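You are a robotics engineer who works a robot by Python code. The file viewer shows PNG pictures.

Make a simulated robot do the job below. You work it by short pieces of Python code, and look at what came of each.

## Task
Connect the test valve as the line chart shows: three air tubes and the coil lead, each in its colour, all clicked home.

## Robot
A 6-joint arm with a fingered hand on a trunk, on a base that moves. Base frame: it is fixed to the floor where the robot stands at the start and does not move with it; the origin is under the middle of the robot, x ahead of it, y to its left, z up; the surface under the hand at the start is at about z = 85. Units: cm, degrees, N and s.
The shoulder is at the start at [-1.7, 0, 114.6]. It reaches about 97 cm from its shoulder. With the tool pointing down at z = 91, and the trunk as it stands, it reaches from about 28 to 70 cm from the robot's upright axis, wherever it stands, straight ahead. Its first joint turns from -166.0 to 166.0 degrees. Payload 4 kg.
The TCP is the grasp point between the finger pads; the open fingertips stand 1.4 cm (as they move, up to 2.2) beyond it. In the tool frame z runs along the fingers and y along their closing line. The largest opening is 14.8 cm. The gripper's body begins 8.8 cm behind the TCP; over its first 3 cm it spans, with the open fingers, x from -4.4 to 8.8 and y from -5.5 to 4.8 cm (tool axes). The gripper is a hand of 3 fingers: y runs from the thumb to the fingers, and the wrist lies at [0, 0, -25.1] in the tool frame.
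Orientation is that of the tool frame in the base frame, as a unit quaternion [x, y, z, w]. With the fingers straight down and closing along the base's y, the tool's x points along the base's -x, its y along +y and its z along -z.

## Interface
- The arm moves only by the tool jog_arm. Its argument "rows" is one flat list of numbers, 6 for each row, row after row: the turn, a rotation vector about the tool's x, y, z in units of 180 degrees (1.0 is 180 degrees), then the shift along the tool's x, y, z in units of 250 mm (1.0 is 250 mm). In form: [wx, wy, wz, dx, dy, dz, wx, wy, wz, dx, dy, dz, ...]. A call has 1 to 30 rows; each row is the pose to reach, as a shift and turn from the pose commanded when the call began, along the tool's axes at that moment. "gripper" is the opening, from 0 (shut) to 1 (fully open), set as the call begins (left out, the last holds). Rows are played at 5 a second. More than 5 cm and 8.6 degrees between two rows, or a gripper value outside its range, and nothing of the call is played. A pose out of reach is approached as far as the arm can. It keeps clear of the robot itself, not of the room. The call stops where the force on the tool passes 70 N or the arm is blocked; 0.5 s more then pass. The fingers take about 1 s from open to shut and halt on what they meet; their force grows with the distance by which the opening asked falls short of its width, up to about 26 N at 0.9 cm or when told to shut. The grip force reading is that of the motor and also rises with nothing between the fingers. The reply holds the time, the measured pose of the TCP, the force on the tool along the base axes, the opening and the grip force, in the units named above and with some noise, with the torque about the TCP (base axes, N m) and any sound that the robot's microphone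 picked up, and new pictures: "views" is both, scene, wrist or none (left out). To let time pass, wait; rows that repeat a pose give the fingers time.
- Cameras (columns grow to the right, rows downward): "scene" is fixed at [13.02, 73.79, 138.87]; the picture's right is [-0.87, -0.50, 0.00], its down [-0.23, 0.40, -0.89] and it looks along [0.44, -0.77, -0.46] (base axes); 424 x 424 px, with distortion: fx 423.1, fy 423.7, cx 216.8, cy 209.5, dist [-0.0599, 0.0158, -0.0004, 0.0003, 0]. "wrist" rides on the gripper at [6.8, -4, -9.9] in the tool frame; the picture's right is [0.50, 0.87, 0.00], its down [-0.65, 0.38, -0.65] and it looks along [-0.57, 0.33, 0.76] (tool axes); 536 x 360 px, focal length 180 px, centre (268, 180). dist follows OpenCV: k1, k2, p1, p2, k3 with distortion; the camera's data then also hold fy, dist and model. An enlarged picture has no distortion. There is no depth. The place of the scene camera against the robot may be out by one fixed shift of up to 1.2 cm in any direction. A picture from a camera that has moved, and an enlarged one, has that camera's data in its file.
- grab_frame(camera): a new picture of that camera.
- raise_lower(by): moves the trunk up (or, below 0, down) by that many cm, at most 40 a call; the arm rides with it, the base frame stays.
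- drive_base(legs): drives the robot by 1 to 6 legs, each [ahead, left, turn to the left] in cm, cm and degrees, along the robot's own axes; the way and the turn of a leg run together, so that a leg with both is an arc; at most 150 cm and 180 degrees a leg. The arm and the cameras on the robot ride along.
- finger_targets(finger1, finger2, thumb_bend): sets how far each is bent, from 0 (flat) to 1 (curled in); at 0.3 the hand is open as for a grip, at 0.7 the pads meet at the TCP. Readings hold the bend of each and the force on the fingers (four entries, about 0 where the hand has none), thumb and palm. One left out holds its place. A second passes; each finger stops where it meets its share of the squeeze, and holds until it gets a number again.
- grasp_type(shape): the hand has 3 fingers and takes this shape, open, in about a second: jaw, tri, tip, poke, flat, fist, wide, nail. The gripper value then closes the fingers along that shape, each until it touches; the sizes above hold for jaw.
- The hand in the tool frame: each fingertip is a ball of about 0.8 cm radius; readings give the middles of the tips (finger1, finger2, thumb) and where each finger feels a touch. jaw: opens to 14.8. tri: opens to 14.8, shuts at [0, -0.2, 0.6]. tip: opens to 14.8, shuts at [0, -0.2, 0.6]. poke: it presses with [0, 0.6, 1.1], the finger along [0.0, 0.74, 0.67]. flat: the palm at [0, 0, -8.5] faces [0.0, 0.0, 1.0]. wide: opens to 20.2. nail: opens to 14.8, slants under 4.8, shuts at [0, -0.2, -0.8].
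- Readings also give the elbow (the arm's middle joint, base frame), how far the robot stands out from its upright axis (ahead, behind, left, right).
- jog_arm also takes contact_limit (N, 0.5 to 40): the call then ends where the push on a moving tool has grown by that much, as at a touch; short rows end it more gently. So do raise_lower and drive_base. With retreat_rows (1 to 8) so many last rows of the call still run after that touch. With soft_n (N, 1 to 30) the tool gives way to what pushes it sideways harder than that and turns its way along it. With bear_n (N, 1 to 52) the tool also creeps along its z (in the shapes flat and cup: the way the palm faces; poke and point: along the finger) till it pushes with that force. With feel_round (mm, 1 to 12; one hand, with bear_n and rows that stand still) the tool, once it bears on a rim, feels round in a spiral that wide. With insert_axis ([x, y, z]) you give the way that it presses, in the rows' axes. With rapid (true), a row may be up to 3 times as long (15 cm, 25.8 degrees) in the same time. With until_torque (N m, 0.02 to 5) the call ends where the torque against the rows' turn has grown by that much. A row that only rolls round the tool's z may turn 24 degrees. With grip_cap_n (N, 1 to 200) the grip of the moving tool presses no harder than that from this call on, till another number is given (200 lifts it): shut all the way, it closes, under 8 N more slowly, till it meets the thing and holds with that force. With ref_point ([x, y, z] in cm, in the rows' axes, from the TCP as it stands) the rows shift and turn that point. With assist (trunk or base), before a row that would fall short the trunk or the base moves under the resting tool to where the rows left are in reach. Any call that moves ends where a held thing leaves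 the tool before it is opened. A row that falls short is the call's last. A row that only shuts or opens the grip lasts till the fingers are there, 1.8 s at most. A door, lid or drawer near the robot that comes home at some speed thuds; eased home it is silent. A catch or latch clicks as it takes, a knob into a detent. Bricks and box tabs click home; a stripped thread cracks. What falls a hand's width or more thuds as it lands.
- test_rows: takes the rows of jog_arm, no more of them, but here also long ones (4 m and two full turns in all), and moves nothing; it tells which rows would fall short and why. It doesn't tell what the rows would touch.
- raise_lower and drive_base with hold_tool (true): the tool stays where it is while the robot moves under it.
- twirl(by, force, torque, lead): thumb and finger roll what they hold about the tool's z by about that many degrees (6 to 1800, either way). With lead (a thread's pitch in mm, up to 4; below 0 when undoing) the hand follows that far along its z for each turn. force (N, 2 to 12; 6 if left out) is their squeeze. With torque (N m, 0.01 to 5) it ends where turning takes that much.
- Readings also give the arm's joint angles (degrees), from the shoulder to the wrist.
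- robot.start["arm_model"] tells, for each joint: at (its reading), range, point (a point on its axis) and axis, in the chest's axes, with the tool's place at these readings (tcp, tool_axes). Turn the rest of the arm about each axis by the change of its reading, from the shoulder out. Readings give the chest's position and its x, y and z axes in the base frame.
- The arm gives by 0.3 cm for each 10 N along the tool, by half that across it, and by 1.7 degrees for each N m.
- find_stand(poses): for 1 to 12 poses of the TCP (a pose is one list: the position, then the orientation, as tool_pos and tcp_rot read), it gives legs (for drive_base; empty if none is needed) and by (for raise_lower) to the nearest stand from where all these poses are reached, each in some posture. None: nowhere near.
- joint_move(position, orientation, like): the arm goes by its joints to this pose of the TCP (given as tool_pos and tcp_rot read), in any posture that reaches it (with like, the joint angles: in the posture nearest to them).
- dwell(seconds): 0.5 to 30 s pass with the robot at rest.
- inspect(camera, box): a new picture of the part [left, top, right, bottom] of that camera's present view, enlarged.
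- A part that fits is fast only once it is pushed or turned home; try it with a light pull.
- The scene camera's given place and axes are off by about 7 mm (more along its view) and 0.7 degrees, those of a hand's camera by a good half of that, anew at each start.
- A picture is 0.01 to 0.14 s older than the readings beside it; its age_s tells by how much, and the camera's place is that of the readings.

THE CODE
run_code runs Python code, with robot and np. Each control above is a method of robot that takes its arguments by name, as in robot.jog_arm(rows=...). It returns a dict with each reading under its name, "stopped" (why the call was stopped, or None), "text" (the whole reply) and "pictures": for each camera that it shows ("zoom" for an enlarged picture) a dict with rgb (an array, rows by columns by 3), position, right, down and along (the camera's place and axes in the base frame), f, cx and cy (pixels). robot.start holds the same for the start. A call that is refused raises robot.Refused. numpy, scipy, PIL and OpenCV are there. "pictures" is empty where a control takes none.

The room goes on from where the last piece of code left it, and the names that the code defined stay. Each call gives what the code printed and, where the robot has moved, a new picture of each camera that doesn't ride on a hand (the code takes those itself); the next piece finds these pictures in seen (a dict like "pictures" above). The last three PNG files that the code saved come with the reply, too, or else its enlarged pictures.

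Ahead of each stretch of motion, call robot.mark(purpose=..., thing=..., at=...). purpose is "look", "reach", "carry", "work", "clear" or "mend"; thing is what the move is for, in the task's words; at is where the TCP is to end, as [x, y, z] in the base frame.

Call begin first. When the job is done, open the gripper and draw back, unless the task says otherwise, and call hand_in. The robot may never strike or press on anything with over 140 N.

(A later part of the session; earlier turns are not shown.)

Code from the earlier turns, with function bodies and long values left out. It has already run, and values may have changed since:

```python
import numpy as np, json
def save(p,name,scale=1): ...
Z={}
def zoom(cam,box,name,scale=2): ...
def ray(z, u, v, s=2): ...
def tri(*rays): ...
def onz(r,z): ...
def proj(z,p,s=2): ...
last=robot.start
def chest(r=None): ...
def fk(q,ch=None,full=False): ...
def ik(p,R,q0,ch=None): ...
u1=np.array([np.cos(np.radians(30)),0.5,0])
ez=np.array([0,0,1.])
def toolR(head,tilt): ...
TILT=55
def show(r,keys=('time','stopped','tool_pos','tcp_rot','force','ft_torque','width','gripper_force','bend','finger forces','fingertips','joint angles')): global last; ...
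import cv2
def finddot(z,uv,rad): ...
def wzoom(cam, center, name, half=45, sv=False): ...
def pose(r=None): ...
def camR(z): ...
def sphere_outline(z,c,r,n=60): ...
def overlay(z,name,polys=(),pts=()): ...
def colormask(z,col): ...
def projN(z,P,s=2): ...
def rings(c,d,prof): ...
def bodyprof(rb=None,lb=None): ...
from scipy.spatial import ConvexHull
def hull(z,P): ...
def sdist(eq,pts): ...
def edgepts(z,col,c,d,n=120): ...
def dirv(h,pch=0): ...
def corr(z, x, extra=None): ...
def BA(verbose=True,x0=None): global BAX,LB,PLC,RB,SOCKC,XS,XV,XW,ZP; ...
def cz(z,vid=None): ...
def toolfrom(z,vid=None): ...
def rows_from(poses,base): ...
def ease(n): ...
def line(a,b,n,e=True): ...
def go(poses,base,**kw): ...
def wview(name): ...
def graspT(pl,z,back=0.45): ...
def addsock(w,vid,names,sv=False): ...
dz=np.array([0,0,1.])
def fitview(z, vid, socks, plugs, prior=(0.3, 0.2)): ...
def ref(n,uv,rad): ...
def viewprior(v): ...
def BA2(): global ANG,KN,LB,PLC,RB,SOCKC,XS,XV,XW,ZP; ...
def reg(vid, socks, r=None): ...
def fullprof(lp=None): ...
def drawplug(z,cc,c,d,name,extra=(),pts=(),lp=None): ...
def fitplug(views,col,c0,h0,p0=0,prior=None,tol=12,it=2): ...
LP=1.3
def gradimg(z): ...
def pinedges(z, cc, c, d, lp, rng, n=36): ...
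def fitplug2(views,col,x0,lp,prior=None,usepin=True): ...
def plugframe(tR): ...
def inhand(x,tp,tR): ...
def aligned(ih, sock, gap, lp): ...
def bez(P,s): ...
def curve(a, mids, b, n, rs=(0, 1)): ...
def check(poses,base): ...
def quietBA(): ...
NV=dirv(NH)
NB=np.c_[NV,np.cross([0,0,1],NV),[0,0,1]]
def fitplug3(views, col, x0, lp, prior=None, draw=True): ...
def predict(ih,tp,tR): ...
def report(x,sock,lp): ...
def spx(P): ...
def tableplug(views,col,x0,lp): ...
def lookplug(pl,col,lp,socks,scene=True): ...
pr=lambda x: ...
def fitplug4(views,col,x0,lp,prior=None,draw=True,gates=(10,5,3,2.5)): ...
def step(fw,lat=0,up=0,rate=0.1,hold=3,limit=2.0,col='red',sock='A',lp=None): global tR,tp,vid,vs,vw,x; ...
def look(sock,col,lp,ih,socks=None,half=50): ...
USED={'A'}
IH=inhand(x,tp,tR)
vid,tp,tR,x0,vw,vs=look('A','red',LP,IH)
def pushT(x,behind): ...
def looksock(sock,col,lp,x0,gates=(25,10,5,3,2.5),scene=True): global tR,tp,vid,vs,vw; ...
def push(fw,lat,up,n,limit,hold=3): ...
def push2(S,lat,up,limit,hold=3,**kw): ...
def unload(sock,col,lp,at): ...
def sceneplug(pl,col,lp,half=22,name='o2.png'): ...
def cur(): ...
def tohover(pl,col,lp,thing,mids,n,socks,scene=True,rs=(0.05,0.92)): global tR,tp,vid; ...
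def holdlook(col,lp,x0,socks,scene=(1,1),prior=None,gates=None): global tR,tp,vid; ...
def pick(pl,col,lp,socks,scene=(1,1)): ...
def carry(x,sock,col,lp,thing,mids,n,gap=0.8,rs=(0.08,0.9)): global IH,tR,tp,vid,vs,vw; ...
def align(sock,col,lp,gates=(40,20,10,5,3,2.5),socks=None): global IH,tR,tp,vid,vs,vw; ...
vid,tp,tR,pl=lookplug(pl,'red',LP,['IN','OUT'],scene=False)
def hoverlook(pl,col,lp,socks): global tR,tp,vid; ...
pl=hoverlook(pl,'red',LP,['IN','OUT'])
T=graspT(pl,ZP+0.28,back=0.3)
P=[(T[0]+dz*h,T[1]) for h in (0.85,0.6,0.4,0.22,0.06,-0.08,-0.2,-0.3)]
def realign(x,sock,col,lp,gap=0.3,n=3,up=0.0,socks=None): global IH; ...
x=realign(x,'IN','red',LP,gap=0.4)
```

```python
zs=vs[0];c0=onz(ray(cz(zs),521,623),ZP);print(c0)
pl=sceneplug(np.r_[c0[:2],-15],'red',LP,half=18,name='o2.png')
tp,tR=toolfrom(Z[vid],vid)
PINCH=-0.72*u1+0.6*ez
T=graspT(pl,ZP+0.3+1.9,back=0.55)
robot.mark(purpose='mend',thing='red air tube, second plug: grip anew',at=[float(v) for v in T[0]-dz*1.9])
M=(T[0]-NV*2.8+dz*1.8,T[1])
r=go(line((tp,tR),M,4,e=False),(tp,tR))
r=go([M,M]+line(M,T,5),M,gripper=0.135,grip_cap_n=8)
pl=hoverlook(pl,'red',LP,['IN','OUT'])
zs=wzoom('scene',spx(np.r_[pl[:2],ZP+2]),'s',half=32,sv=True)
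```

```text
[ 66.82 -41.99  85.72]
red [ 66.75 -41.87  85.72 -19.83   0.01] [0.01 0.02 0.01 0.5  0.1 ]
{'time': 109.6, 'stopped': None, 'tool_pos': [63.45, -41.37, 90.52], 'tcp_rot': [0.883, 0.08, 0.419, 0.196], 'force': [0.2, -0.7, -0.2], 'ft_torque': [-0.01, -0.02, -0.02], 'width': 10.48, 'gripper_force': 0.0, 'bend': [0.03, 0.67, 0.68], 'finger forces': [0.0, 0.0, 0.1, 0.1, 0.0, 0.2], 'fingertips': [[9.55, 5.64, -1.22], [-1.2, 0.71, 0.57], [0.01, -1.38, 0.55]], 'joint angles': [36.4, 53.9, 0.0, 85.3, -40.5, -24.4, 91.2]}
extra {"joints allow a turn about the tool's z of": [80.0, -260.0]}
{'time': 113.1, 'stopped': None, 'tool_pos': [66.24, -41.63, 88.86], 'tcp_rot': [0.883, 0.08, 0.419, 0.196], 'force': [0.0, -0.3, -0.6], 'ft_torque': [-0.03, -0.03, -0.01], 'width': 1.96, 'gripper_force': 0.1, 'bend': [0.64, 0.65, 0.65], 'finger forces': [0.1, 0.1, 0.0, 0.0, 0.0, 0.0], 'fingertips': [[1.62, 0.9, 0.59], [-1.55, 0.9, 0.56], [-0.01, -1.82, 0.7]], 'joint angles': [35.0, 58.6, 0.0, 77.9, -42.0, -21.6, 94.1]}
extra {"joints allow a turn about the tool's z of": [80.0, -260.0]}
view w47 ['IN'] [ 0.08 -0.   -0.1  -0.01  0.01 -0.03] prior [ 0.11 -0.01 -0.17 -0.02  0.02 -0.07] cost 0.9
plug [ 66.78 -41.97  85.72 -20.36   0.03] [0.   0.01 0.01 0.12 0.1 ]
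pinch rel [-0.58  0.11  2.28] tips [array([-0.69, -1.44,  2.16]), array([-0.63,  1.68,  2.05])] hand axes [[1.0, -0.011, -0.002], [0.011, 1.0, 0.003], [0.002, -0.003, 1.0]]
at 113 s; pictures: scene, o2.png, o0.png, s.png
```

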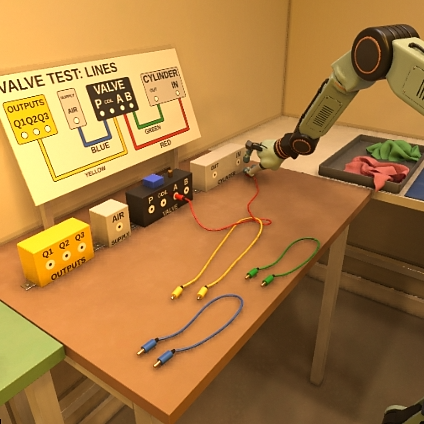

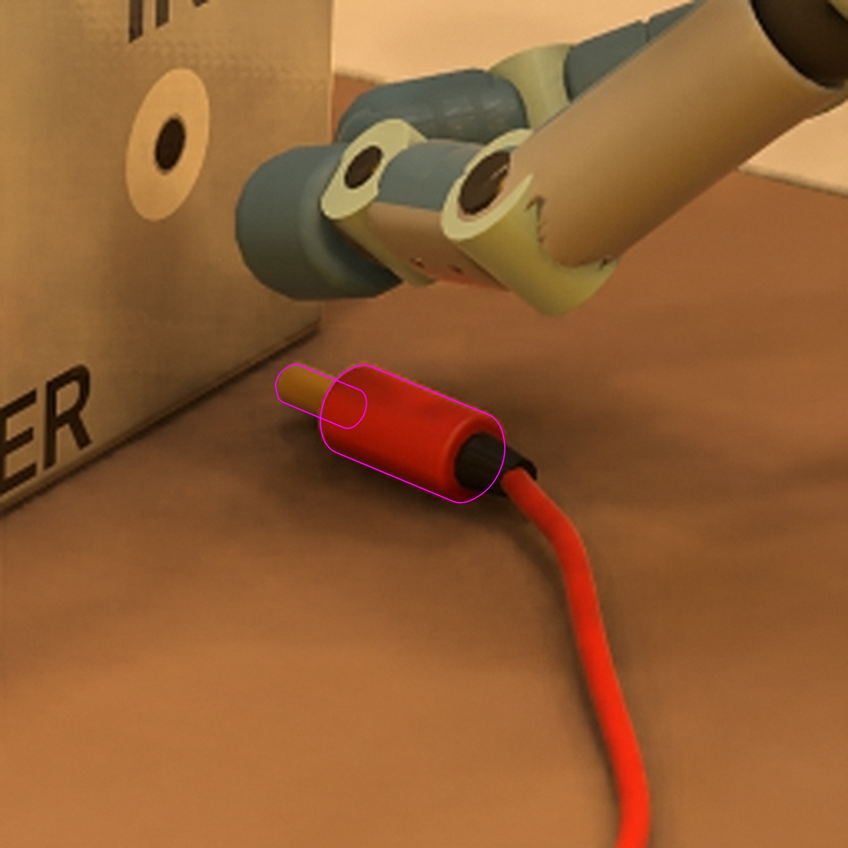

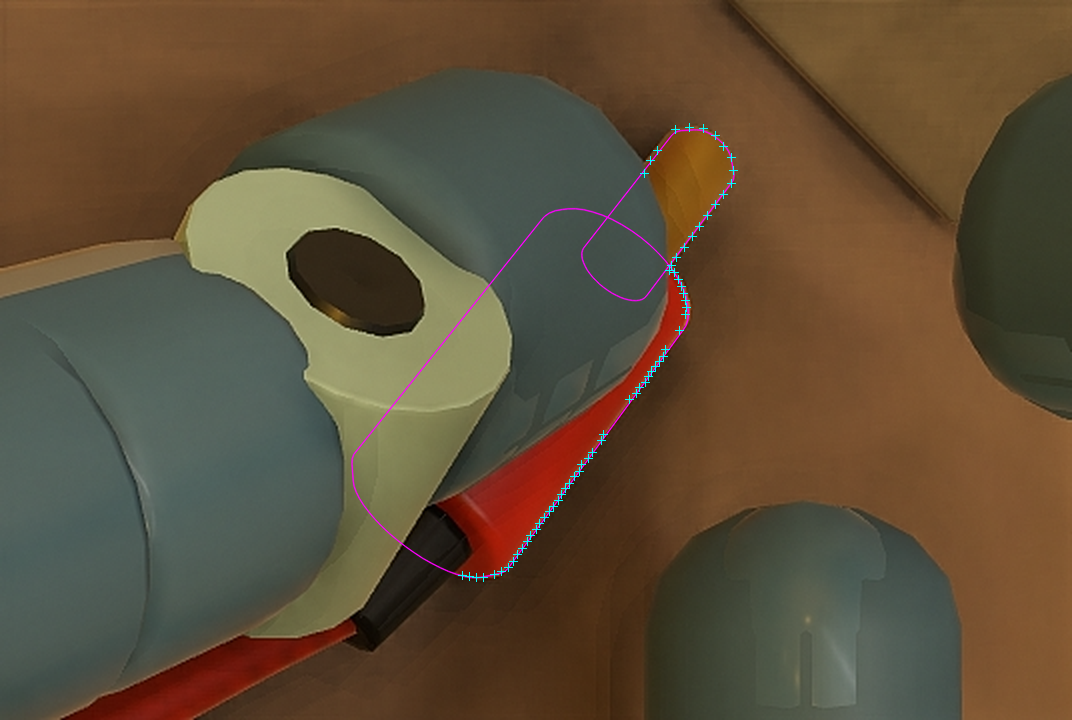

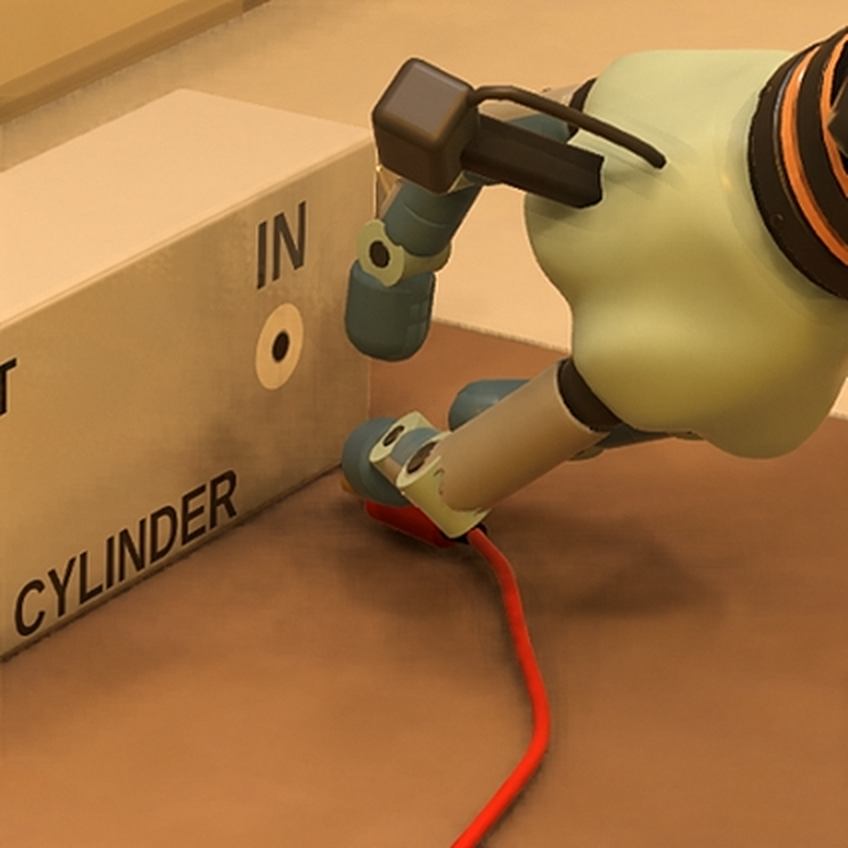

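```python
import inspect as _ins
from PIL import Image
w=robot.grab_frame(camera='wrist');s=robot.grab_frame(camera='scene')
Image.fromarray(w['pictures']['wrist']['rgb']).resize((1072,720),Image.LANCZOS).save('w.png')
Image.fromarray(s['pictures']['scene']['rgb']).resize((1060,1060),Image.LANCZOS).save('s.png')
print(last['text'])
```

```text
time: 113.1
tool_pos: [66.24, -41.63, 88.86]
tcp_rot: [0.883, 0.08, 0.419, 0.196]
force: [0.0, -0.3, -0.6]
ft_torque: [-0.03, -0.03, -0.01]
width: 1.96
gripper_force: 0.1
shape: jaw
bend: [0.64, 0.65, 0.65]
finger forces: [0.1, 0.1, 0.0, 0.0, 0.0, 0.0]
fingertips: [[1.62, 0.9, 0.59], [-1.55, 0.9, 0.56], [-0.01, -1.82, 0.7]]
joint angles: [35.0, 58.6, 0.0, 77.9, -42.0, -21.6, 94.1]
elbow: [27.56, -19.36, 127.98]
joints allow a turn about the tool's z of: [80.0, -260.0]
trunk travel left (down, up): [-29.4, 2.3]
robot x, y, heading: [0.22, 0.36, -0.1]
stands out: [68.9, 26.1, 34.5, 45.6]
chest position: [-4.59, -0.11, 114.94]
chest axes: [[0.9941, 0.0, -0.108], [0.0, 1.0, 0.0], [0.108, 0.0, 0.9941]]
at 113 s; pictures: w.png, s.png
```

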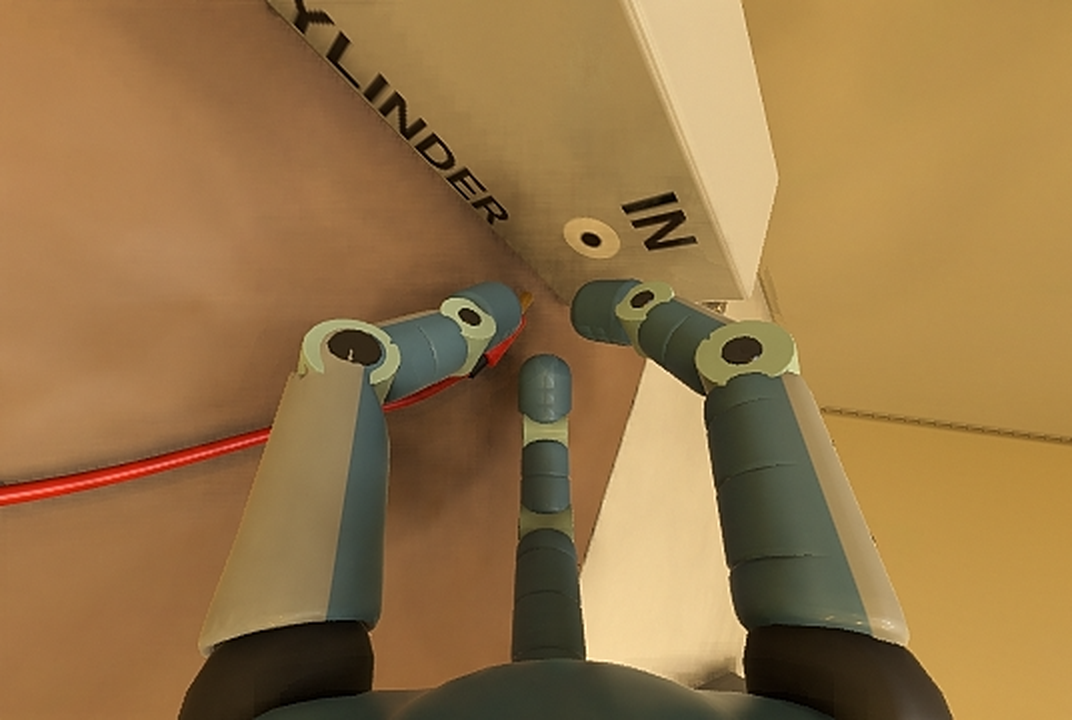

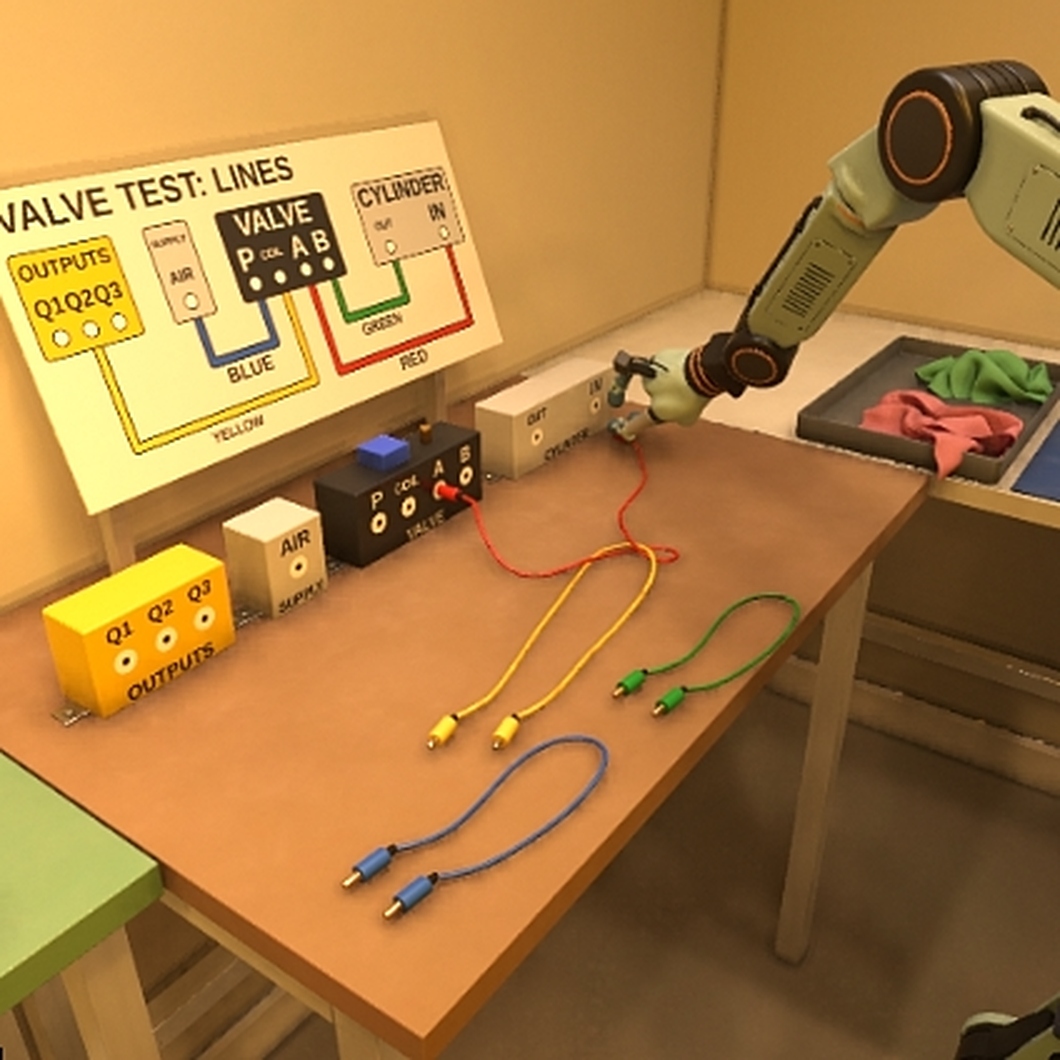

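```python
T=graspT(pl,ZP+0.3,back=0.5)
print(T[0]-tp)
robot.mark(purpose='reach',thing='red air tube, second plug',at=[float(v) for v in T[0]])
poses=[(T[0]+dz*h,T[1]) for h in (1.5,1.0,0.6,0.35,0.2,0.1,0.0,-0.08,-0.16)]
r=go(poses,(tp,tR),contact_limit=2.5)
print(r['text'])
pl2=hoverlook(pl,'red',LP,['IN','OUT'])
```

```text
[ 0.04 -0.13 -1.98]
{'time': 115.2, 'stopped': "stopped in row 8: the force on the tool changed by as much as was asked; the commanded pose now lies on the row's line, as far along as the tool got", 'tool_pos': [66.26, -41.69, 86.94], 'tcp_rot': [0.883, 0.075, 0.419, 0.198], 'force': [-1.3, -0.7, 1.1], 'ft_torque': [-0.02, -0.06, -0.02], 'width': 2.03, 'gripper_force': 0.0, 'bend': [0.64, 0.65, 0.64], 'finger forces': [0.0, 0.1, 0.1, 0.1, 0.5, 0.0], 'fingertips': [[1.62, 0.9, 0.59], [-1.55, 0.9, 0.56], [-0.01, -1.82, 0.7]], 'joint angles': [34.7, 60.8, 0.0, 76.7, -38.9, -22.2, 91.3]}
extra {'touch': [None, None, [-0.47, -1.92, 1.52]], "joints allow a turn about the tool's z of": [80.0, -260.0], 'stopped in row 8': "the force on the tool changed by as much as was asked; the commanded pose now lies on the row's line, as far along as the tool got"}
time: 115.2
tool_pos: [66.26, -41.69, 86.94]
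tcp_rot: [0.883, 0.075, 0.419, 0.198]
force: [-1.3, -0.7, 1.1]
ft_torque: [-0.02, -0.06, -0.02]
width: 2.03
gripper_force: 0.0
shape: jaw
bend: [0.64, 0.65, 0.64]
finger forces: [0.0, 0.1, 0.1, 0.1, 0.5, 0.0]
fingertips: [[1.62, 0.9, 0.59], [-1.55, 0.9, 0.56], [-0.01, -1.82, 0.7]]
touch: [-, -, [-0.47, -1.92, 1.52]]
joint angles: [34.7, 60.8, 0.0, 76.7, -38.9, -22.2, 91.3]
elbow: [28.02, -19.75, 126.48]
joints allow a turn about the tool's z of: [80.0, -260.0]
trunk travel left (down, up): [-29.4, 2.3]
robot x, y, heading: [0.22, 0.36, -0.1]
stands out: [68.9, 26.1, 34.5, 45.7]
chest position: [-4.6, -0.11, 114.94]
chest axes: [[0.9942, -0.0001, -0.108], [0.0001, 1.0, 0.0], [0.108, 0.0, 0.9942]]
stopped in row 8: the force on the tool changed by as much as was asked; the commanded pose now lies on the row's line, as far along as the tool got
view w48 ['IN'] [ 0.07  0.08 -0.13 -0.01 -0.02 -0.05] prior [ 0.1   0.12 -0.23 -0.03 -0.03 -0.12] cost 1.8
plug [ 66.81 -41.91  85.73 -20.33  -0.01] [0.01 0.01 0.01 0.12 0.09]
pinch rel [-0.52 -0.04  0.38] tips [array([-0.65, -1.6 ,  0.26]), array([-0.55,  1.53,  0.16])] hand axes [[1.0, -0.001, -0.003], [0.001, 1.0, 0.002], [0.003, -0.002, 1.0]]
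at 115 s; pictures: scene, o0.png
```

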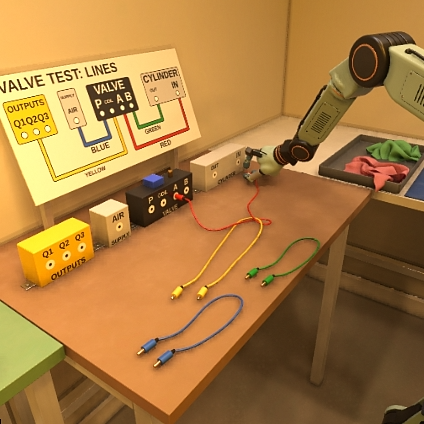

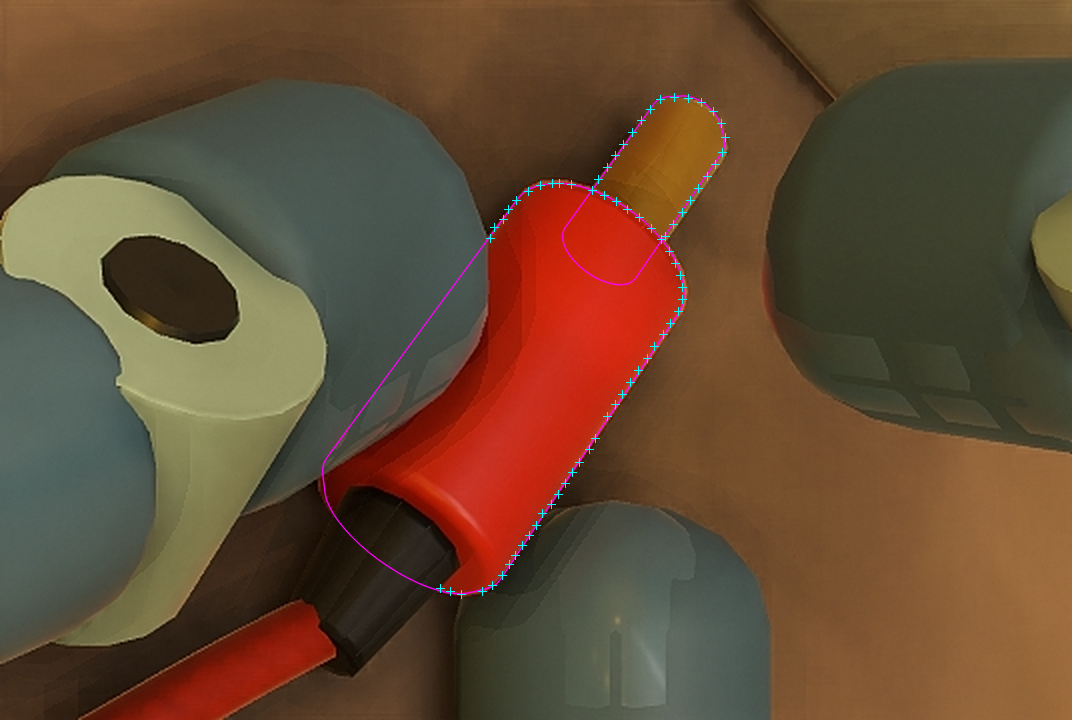

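```python
robot.mark(purpose='reach',thing='red air tube, second plug',at=[float(v) for v in tp])
r=go([(tp,tR)],(tp,tR),gripper=0.045,grip_cap_n=8)
x0=np.r_[pl2[:2],ZP,pl2[2],0]
x=holdlook('red',LP,x0,['IN'],scene=None,prior=lambda x:np.array([(x[2]-ZP-0.05)/0.1,x[4]/3]))
```

```text
{'time': 116.3, 'stopped': None, 'tool_pos': [66.22, -41.82, 86.9], 'tcp_rot': [0.883, 0.075, 0.419, 0.198], 'force': [-0.2, -0.2, 0.5], 'ft_torque': [-0.01, -0.02, -0.03], 'width': 1.19, 'gripper_force': 6.6, 'bend': [0.72, 0.68, 0.66], 'finger forces': [0.0, 4.6, 0.0, 0.1, 4.4, 0.0], 'fingertips': [[0.43, 0.31, 0.21], [-1.07, 0.85, 0.47], [0.08, -1.39, 0.54]], 'joint angles': [34.8, 60.9, 0.0, 76.5, -39.2, -22.0, 91.6]}
extra {'mean force': [0.18, 0.3, -0.03], 'touch': [None, [-0.82, 0.21, 0.63], [-0.43, -0.84, 0.66]], "joints allow a turn about the tool's z of": [80.0, -260.0]}
view w49 ['IN'] [ 0.07  0.05 -0.06 -0.02 -0.03 -0.06] prior [-0.01  0.05 -0.19 -0.04 -0.03 -0.17] cost 2.0
plug [ 66.84 -42.05  85.91 -19.18  -0.26] sd [0.01 0.02 0.02 0.23 0.26]
in hand: centre [ 0.6  -0.02 -1.12] yaw 1.1 pitch -0.5 tips rel [array([-0.5 , -1.25,  0.44]), array([-0.51,  1.26,  0.3 ])]
at 116 s; pictures: scene, s.png, o0.png
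```

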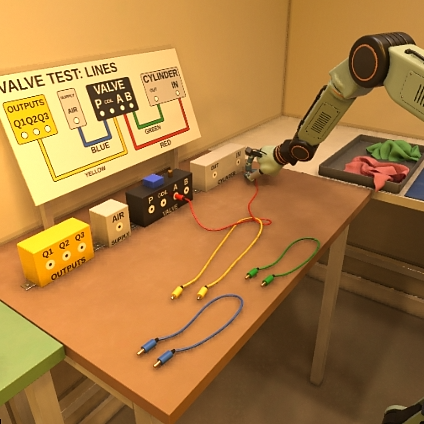

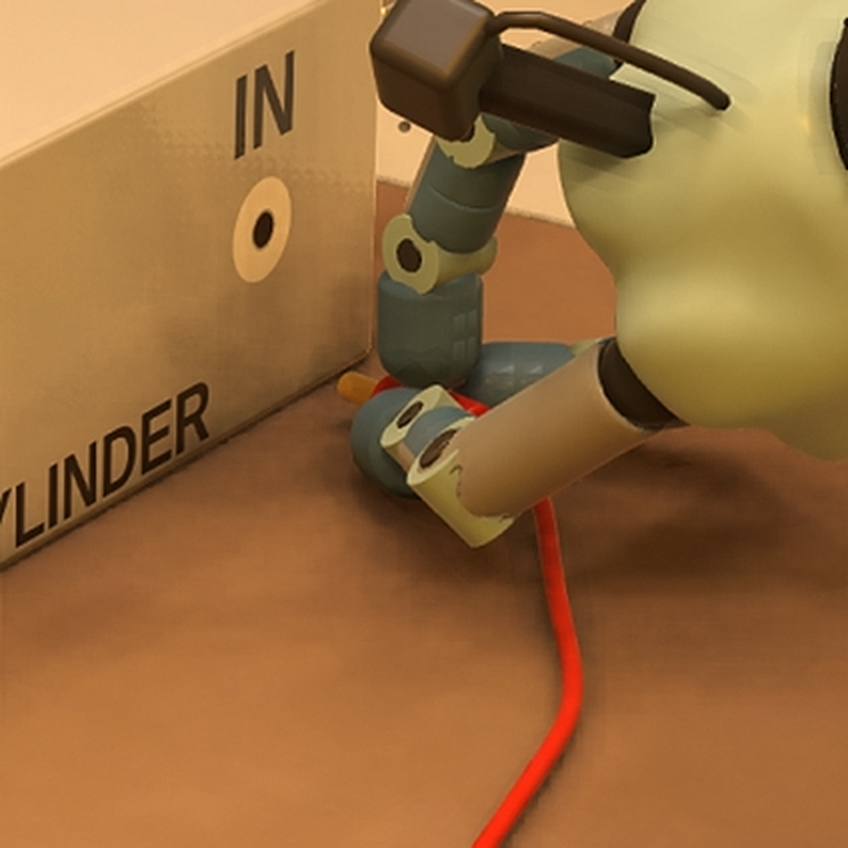

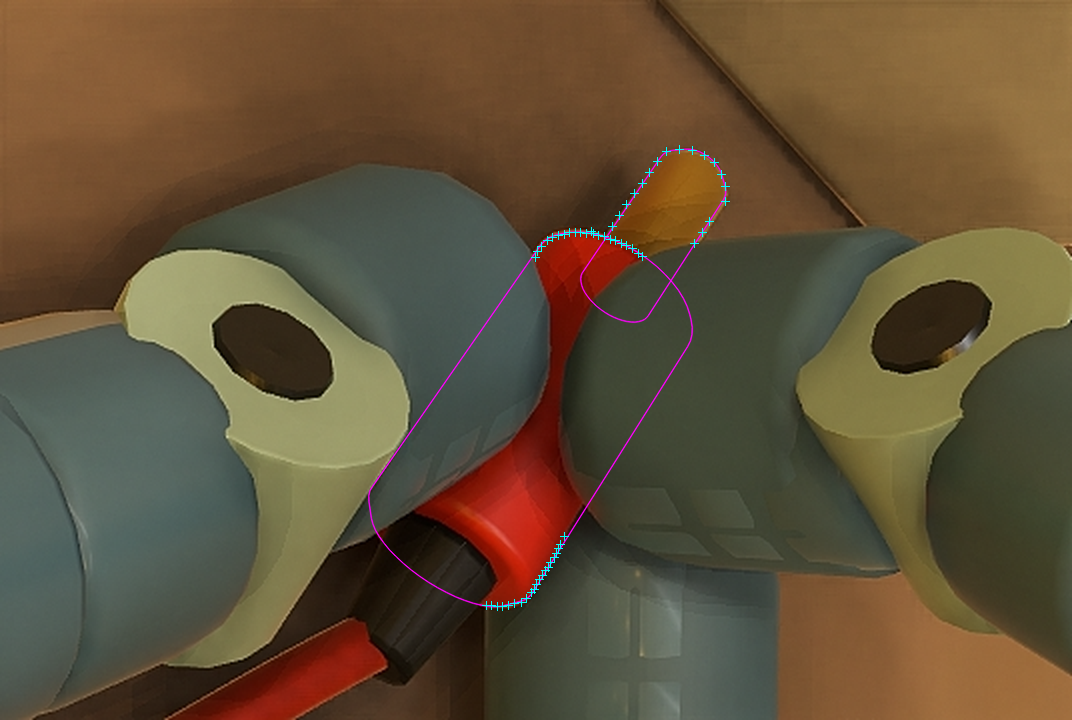

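```python
def wedge(r):
    t=r.get('touch');f=r['fingertips']
    if not t or t[1] is None or t[2] is None: return None
    a=np.array(t[1])-f[1];b=np.array(t[2])-f[2];a/=np.linalg.norm(a);b/=np.linalg.norm(b)
    up=u1*np.sin(np.radians(TILT))-ez*np.cos(np.radians(TILT))
    return round(float(np.degrees(np.arcsin(-(a+b)@up/2))),1),round(float(np.linalg.norm(np.array(f[1])-f[2])),2)
print(wedge(last))
IH=inhand(x,tp,tR);T=aligned(IH,'IN',0.6,LP)
robot.mark(purpose='carry',thing='red air tube, second plug',at=[float(v) for v in T[0]])
r=go([(tp+dz*h,tR) for h in (0.3,0.7,1.0)],(tp,tR));print(wedge(r))
x=holdlook('red',LP,IH,['IN'],scene=None,gates=(20,10,5,3,2.5))
r=robot.grab_frame(camera='wrist');print({k:r.get(k) for k in ('time','finger forces','fingertips','touch')})
```

```text
(15.1, 2.52)
{'time': 117.5, 'stopped': None, 'tool_pos': [66.22, -41.77, 87.95], 'tcp_rot': [0.883, 0.075, 0.419, 0.198], 'force': [-0.5, 0.5, -0.3], 'ft_torque': [-0.02, 0.02, -0.03], 'width': 1.12, 'gripper_force': 6.6, 'bend': [0.72, 0.68, 0.66], 'finger forces': [0.0, 5.4, 0.0, 0.0, 4.8, 0.1], 'fingertips': [[0.41, 0.37, 0.19], [-0.96, 0.75, 0.62], [0.08, -1.39, 0.54]], 'joint angles': [34.9, 59.7, 0.0, 77.2, -40.3, -21.7, 92.7]}
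extra {'touch': [None, [-0.93, 0.23, 0.61], [-0.48, -0.9, 0.64]], "joints allow a turn about the tool's z of": [80.0, -260.0]}
(20.3, 2.38)
view w50 ['IN'] [ 0.11  0.16 -0.08 -0.03 -0.04 -0.04] prior [ 0.11  0.24 -0.19 -0.07 -0.07 -0.12] cost 2.7
plug [ 66.9  -42.43  86.51 -15.5    3.18] sd [0.03 0.1  0.11 1.15 1.28]
in hand: centre [ 0.82 -0.3  -1.56] yaw 4.8 pitch 3.0 tips rel [array([-0.58, -0.83,  0.83]), array([-0.74,  1.54,  0.73])]
{'time': None, 'finger forces': None, 'fingertips': None, 'touch': None}
at 117 s; pictures: scene, s.png, o0.png
```

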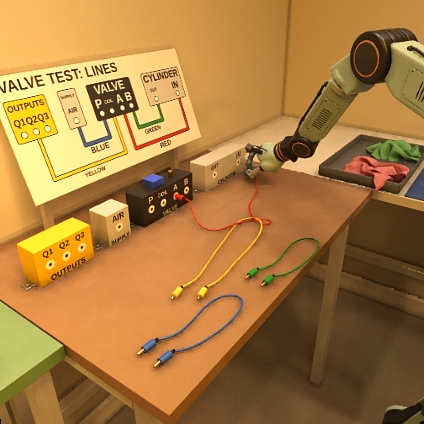

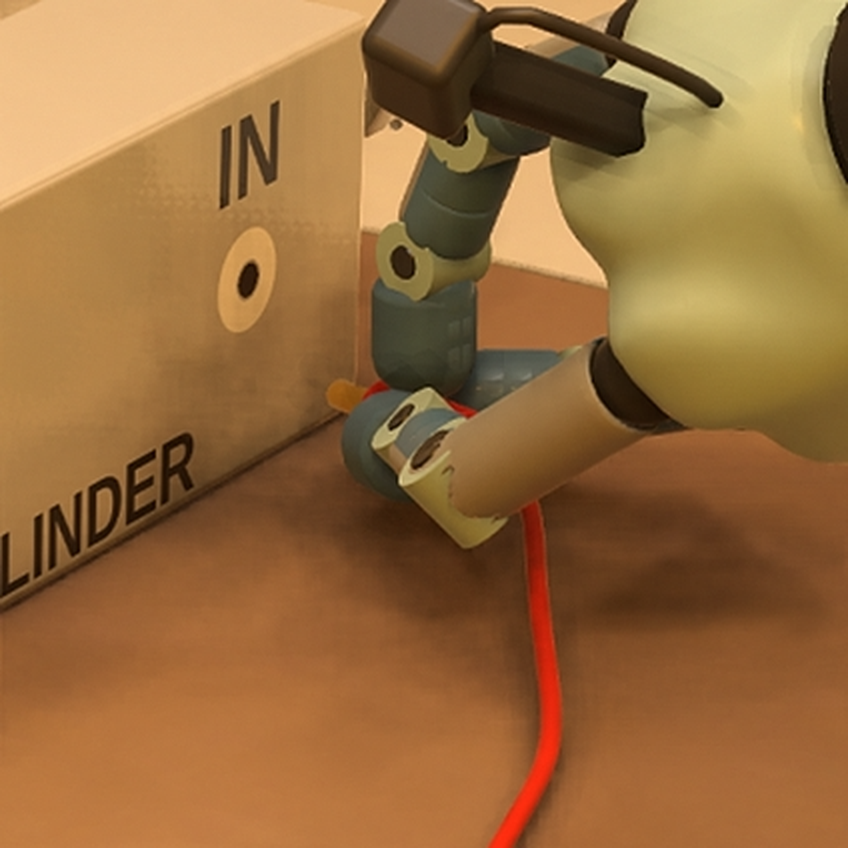

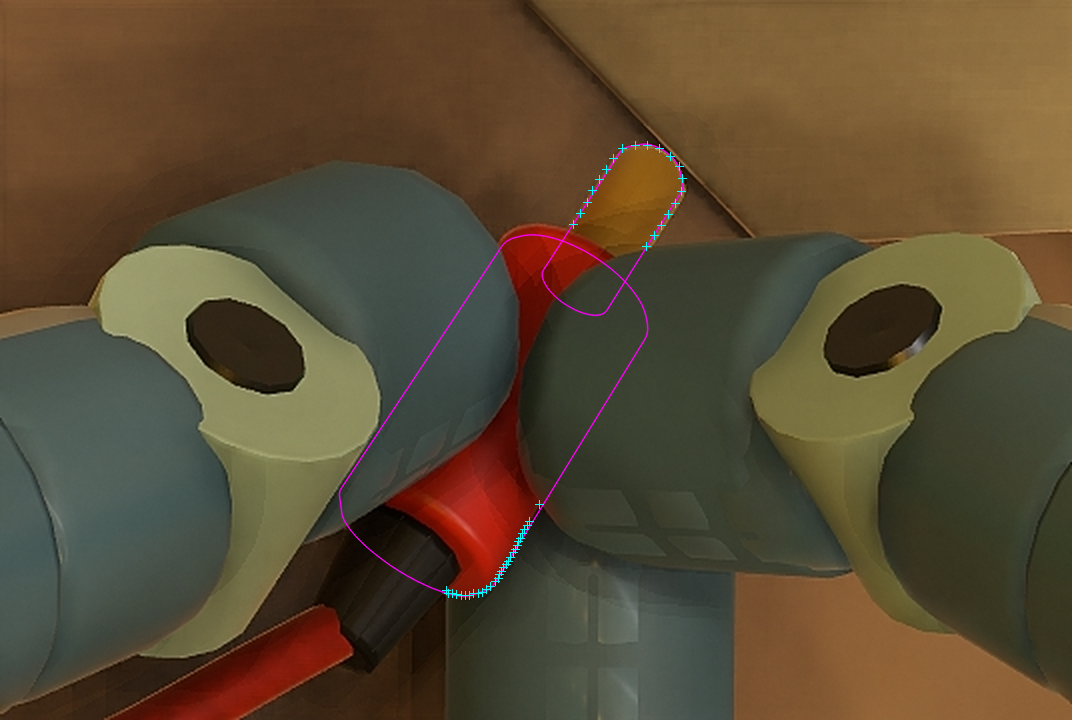

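```python
zw=Z['w50p'];zs=Z['w50s']
x0=predict(IH,tp,tR)
x,sd=fitplug4([(zw,cz(zw,'w50'),1,1),(zs,cz(zs),0,1)],'red',x0,LP,gates=(20,12,8,5,3,2.5),prior=lambda x:np.r_[(x[:3]-x0[:3])/0.1,(x[3:]-x0[3:])/3])
B=plugframe(tR);print(x,sd,x0,B.T@(x[:3]-tp))
```

```text
[ 66.81 -42.15  86.8  -18.36  -0.08] [0.01 0.03 0.03 0.33 0.41] [ 66.78 -42.08  86.94 -19.21  -0.29] [ 0.65 -0.07 -1.27]
at 117 s; pictures: o0.png, o1.png
```

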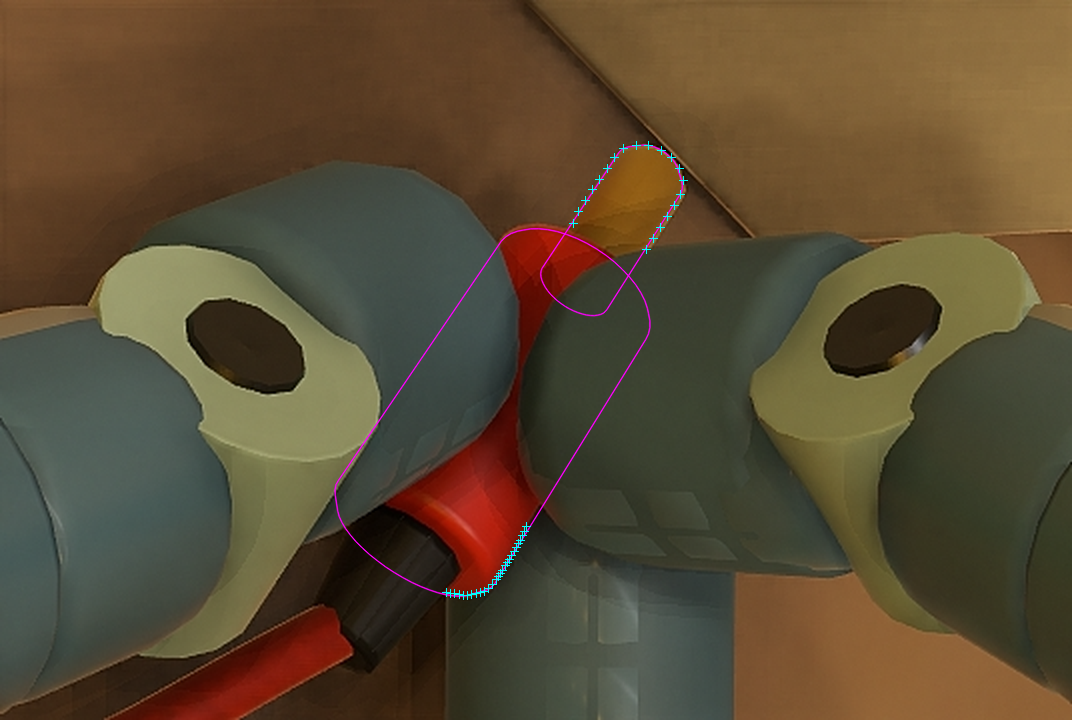

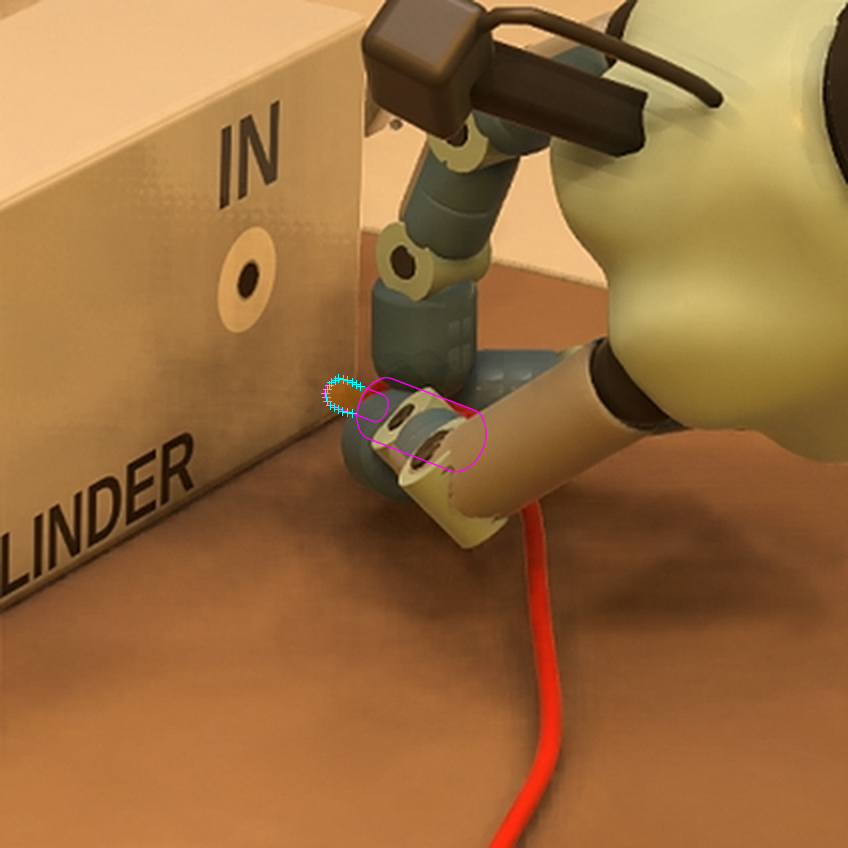

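```python
def edgepts(z,col,c,d,n=120):
    m=colormask(z,col)
    scale=2*z['f']/((c-z['position'])@z['along'])
    mo=cv2.morphologyEx(cv2.morphologyEx(m,cv2.MORPH_CLOSE,np.ones((5,5),np.uint8)),cv2.MORPH_OPEN,cv2.getStructuringElement(cv2.MORPH_ELLIPSE,(5,5)))
    cs,_=cv2.findContours(mo,cv2.RETR_EXTERNAL,cv2.CHAIN_APPROX_NONE)
    _,eb=hull(z,rings(c,d,bodyprof()))
    keep=[]
    for q in cs:
        if cv2.contourArea(q)<0.04*scale**2: continue
        p=q[:,0,:].astype(float)
        if np.mean(sdist(eb,p)<0.3*scale)>0.6: keep.append(p)
    if not keep:
        u=projN(z,[c])[0];cs=[q for q in cs if cv2.contourArea(q)>0.35*scale**2]
        keep=[max(cs,key=lambda q:cv2.pointPolygonTest(q,(float(u[0]),float(u[1])),True))[:,0,:].astype(float)]
    q=np.vstack(keep);u=projN(z,[c])[0]
    q=q[np.linalg.norm(q-u,axis=1)<2.6*scale*1.3]
    eq=ConvexHull(q).equations
    q=q[sdist(eq,q)>-max(1.5,0.02*scale)]
    return q[np.linspace(0,len(q)-1,min(n,len(q))).astype(int)]
x,sd=fitplug4([(zw,cz(zw,'w50'),1,1),(zs,cz(zs),0,1)],'red',x,LP,gates=(12,8,5,3,2.5),prior=lambda x:np.r_[(x[:3]-x0[:3])/0.1,(x[3:]-x0[3:])/3])
print(x,sd,B.T@(x[:3]-tp))
def align2(sock,col,lp,gates=(25,12,8,5,3,2.5),socks=None,sbody=0,pin=1):
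    global vid,tp,tR,vw,vs
    vid,tp,tR,x0,vw,vs=look(sock,col,lp,IH,socks=socks)
    vw=vw[:3]+(pin,);vs=vs[:2]+(sbody,pin)
    x,sd=fitplug4([vw,vs],col,x0,lp,gates=gates,prior=lambda x:np.r_[(x[:3]-x0[:3])/0.15,(x[3:]-x0[3:])/4]);report(x,sock,lp);print(sd)
    B=plugframe(tR);print('in hand',B.T@(x[:3]-tp),'was',B.T@tR@IH[0])
    for z,cc,_,_ in (vw,vs):
        sc=cc['f']/((SOCKC[sock]-cc['position'])@cc['along']);pr=proj(cc,SOCKC[sock],1);d=finddot(z,pr,0.6*sc)
        print(z['cam'],'socket dot off by cm',None if d is None else ((d[0]-pr)/sc).round(3))
    return x
IH=inhand(x,tp,tR);T=aligned(IH,'IN',0.55,LP)
poses=line((tp,tR),T,7);check(poses,(tp,tR))
r=go(poses,(tp,tR));print(wedge(r))
x=align2('IN','red',LP,socks=['IN','OUT'])
```

```text
[ 66.82 -42.11  86.85 -19.14  -0.84] [0.01 0.02 0.02 0.2  0.24] [ 0.64 -0.03 -1.22]
joints min [ 35.  59.   0.  73. -71. -30.  94.   0.] max [ 39.  60.   0.  78. -42. -22. 113.   0.] step [1. 0. 0. 1. 7. 2. 5. 0.]
every row is in reach
fingertips at the last pose, as now bent (base frame): [[67.4, -41.5, 90.7], [67.0, -42.5, 89.6], [67.1, -40.3, 89.5]]
{'time': 119.3, 'stopped': None, 'tool_pos': [66.82, -41.45, 90.38], 'tcp_rot': [0.867, 0.176, 0.443, 0.146], 'force': [-0.1, 0.0, 0.8], 'ft_torque': [0.0, 0.01, 0.03], 'width': 1.17, 'gripper_force': 8.2, 'bend': [0.73, 0.68, 0.66], 'finger forces': [0.0, 6.8, 0.0, 0.1, 6.4, 0.1], 'fingertips': [[0.3, 0.11, 0.05], [-1.06, 0.58, 0.48], [-0.04, -1.36, 0.53]], 'joint angles': [38.5, 59.9, 0.0, 72.3, -71.9, -29.4, 114.0]}
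extra {'touch': [None, [-0.9, 0.09, 0.64], [-0.39, -1.02, 0.59]], "joints allow a turn about the tool's z of": [60.0, -280.0]}
(18.2, 2.19)
view w51 ['IN'] [-0.02 -0.03 -0.05  0.03  0.05  0.08] prior [-0.08 -0.1  -0.09  0.06  0.13  0.17] cost 1.7
predicted: tip rel [-0.57  0.05 -0.07] front rel [-1.87  0.05 -0.07] yaw -0.0 pitch -0.3
tip rel [-0.62  0.02 -0.08] front rel [-1.92  0.06 -0.08] yaw -1.8 pitch -0.1
[0.01 0.01 0.01 0.2  0.25]
in hand [ 0.59  0.01 -1.23] was [ 0.64 -0.03 -1.22]
wrist socket dot off by cm [-0. -0.]
scene socket dot off by cm [0.03 0.03]
at 119 s; pictures: scene, o0.png, o1.png
```

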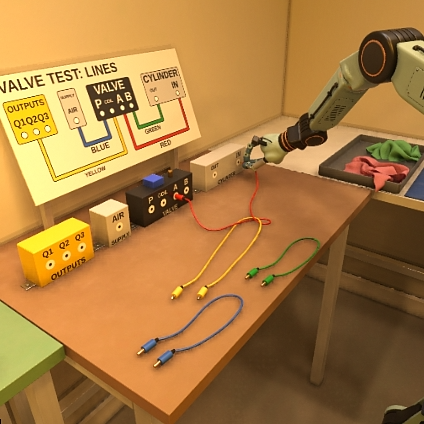

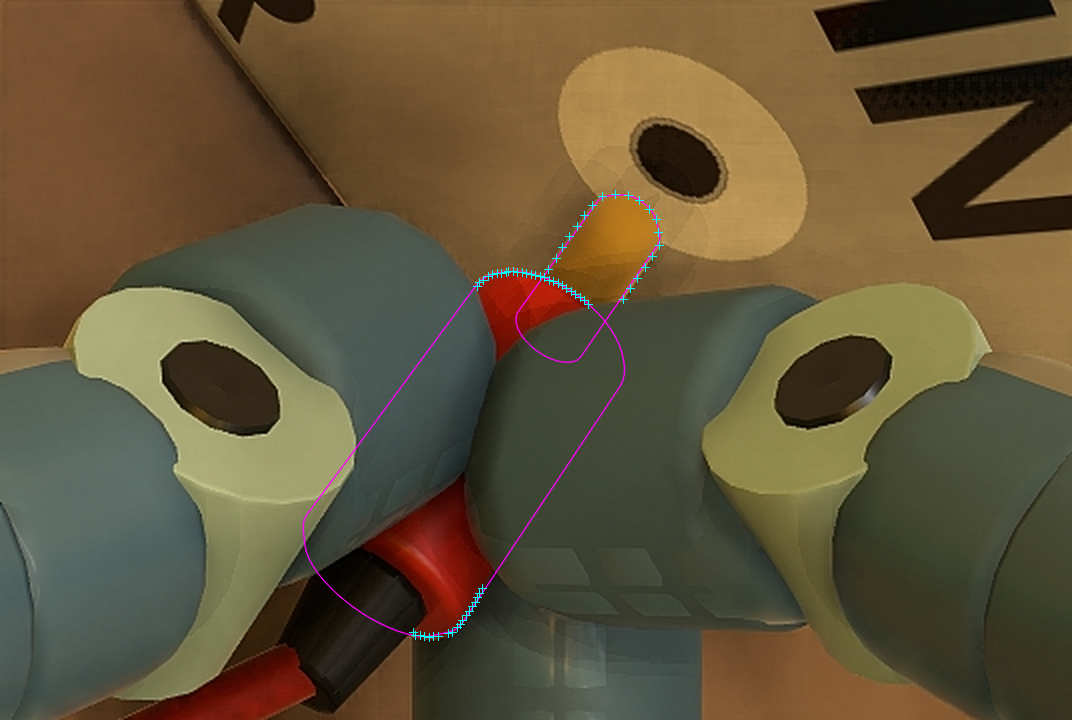

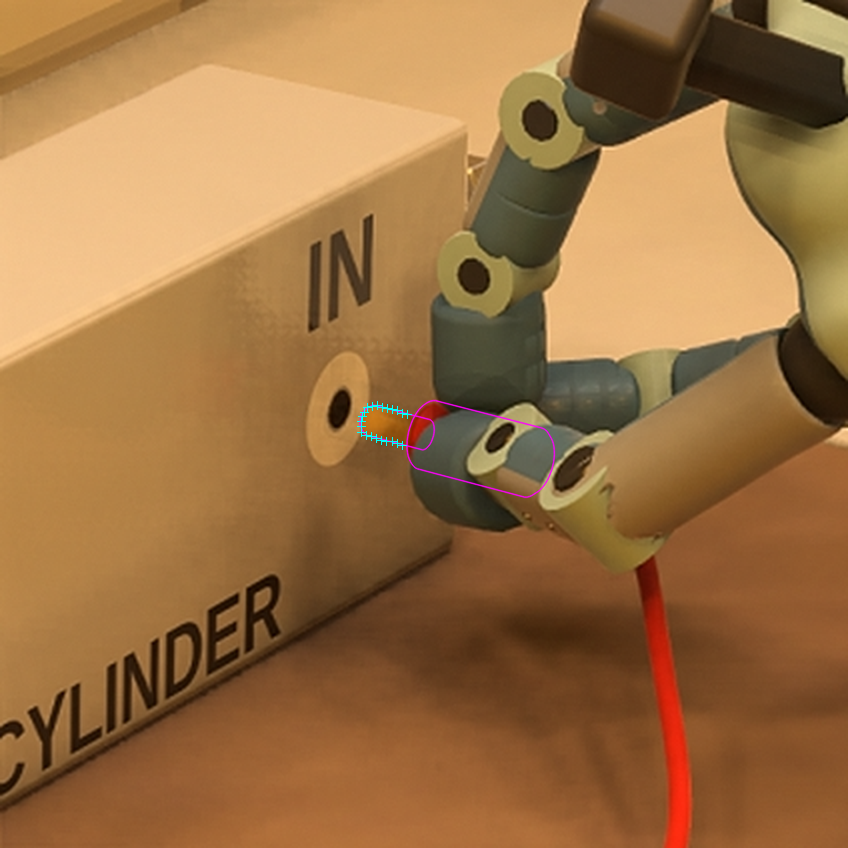

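```python
def insert(x,sock,lp,depths,limit,hold=3,up=0.0,lat=0.0,**kw):
    global IH
    IH=inhand(x,tp,tR);P=[]
    for d in depths:
        T=aligned(IH,sock,-d,lp);P.append((T[0]+dz*up+NB[:,1]*lat,T[1]))
    r=go(P+[P[-1]]*hold,(tp,tR),contact_limit=limit,**kw)
    print('force (socket axes)',NB.T@np.array(r.get('mean force',r['force'])),'heard',r.get('heard'),'wedge',wedge(r))
    return r
USED.add('IN')
robot.mark(purpose='work',thing='red air tube into IN',at=[float(v) for v in tp+NV*1.9])
r=insert(x,'IN',LP,[-0.42,-0.25,-0.12,0.0,0.1,0.2,0.3,0.4,0.5],limit=5)
x=align2('IN','red',LP,socks=['OUT'],pin=0)
```

```text
{'time': 122.2, 'stopped': None, 'tool_pos': [68.11, -41.61, 90.42], 'tcp_rot': [0.863, 0.19, 0.446, 0.144], 'force': [-2.5, 0.9, 0.6], 'ft_torque': [-0.02, 0.03, 0.01], 'width': 1.19, 'gripper_force': 7.2, 'bend': [0.73, 0.68, 0.66], 'finger forces': [0.0, 5.7, 0.0, 0.0, 5.8, 0.1], 'fingertips': [[0.3, 0.11, 0.05], [-0.99, 0.64, 0.42], [-0.03, -1.16, 0.54]], 'joint angles': [38.5, 61.6, 0.0, 68.2, -76.9, -29.9, 118.2]}
extra {'mean force': [-2.04, 0.66, 0.13], 'touch': [None, [-0.91, 0.13, 0.68], [-0.4, -0.77, 0.67]], "joints allow a turn about the tool's z of": [50.0, -290.0]}
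force (socket axes) [-2.1   0.45  0.13] heard None wedge (24.9, 2.04)
view w52 [] [ 0.2  -0.05 -0.16  0.03 -0.   -0.04] prior [ 0.31 -0.07 -0.25  0.07 -0.01 -0.09] cost 3.3
predicted: tip rel [ 0.5  -0.    0.03] front rel [-0.8  -0.    0.03] yaw -0.0 pitch 0.1
tip rel [ 0.24  0.53 -0.03] front rel [-1.05  0.32 -0.05] yaw 9.3 pitch 0.8
[0.02 0.03 0.03 1.48 1.73]
in hand [ 0.35  0.14 -1.32] was [ 0.59  0.01 -1.23]
wrist socket dot off by cm [0.11 0.03]
scene socket dot off by cm None
at 122 s; pictures: scene, o0.png, o1.png
```

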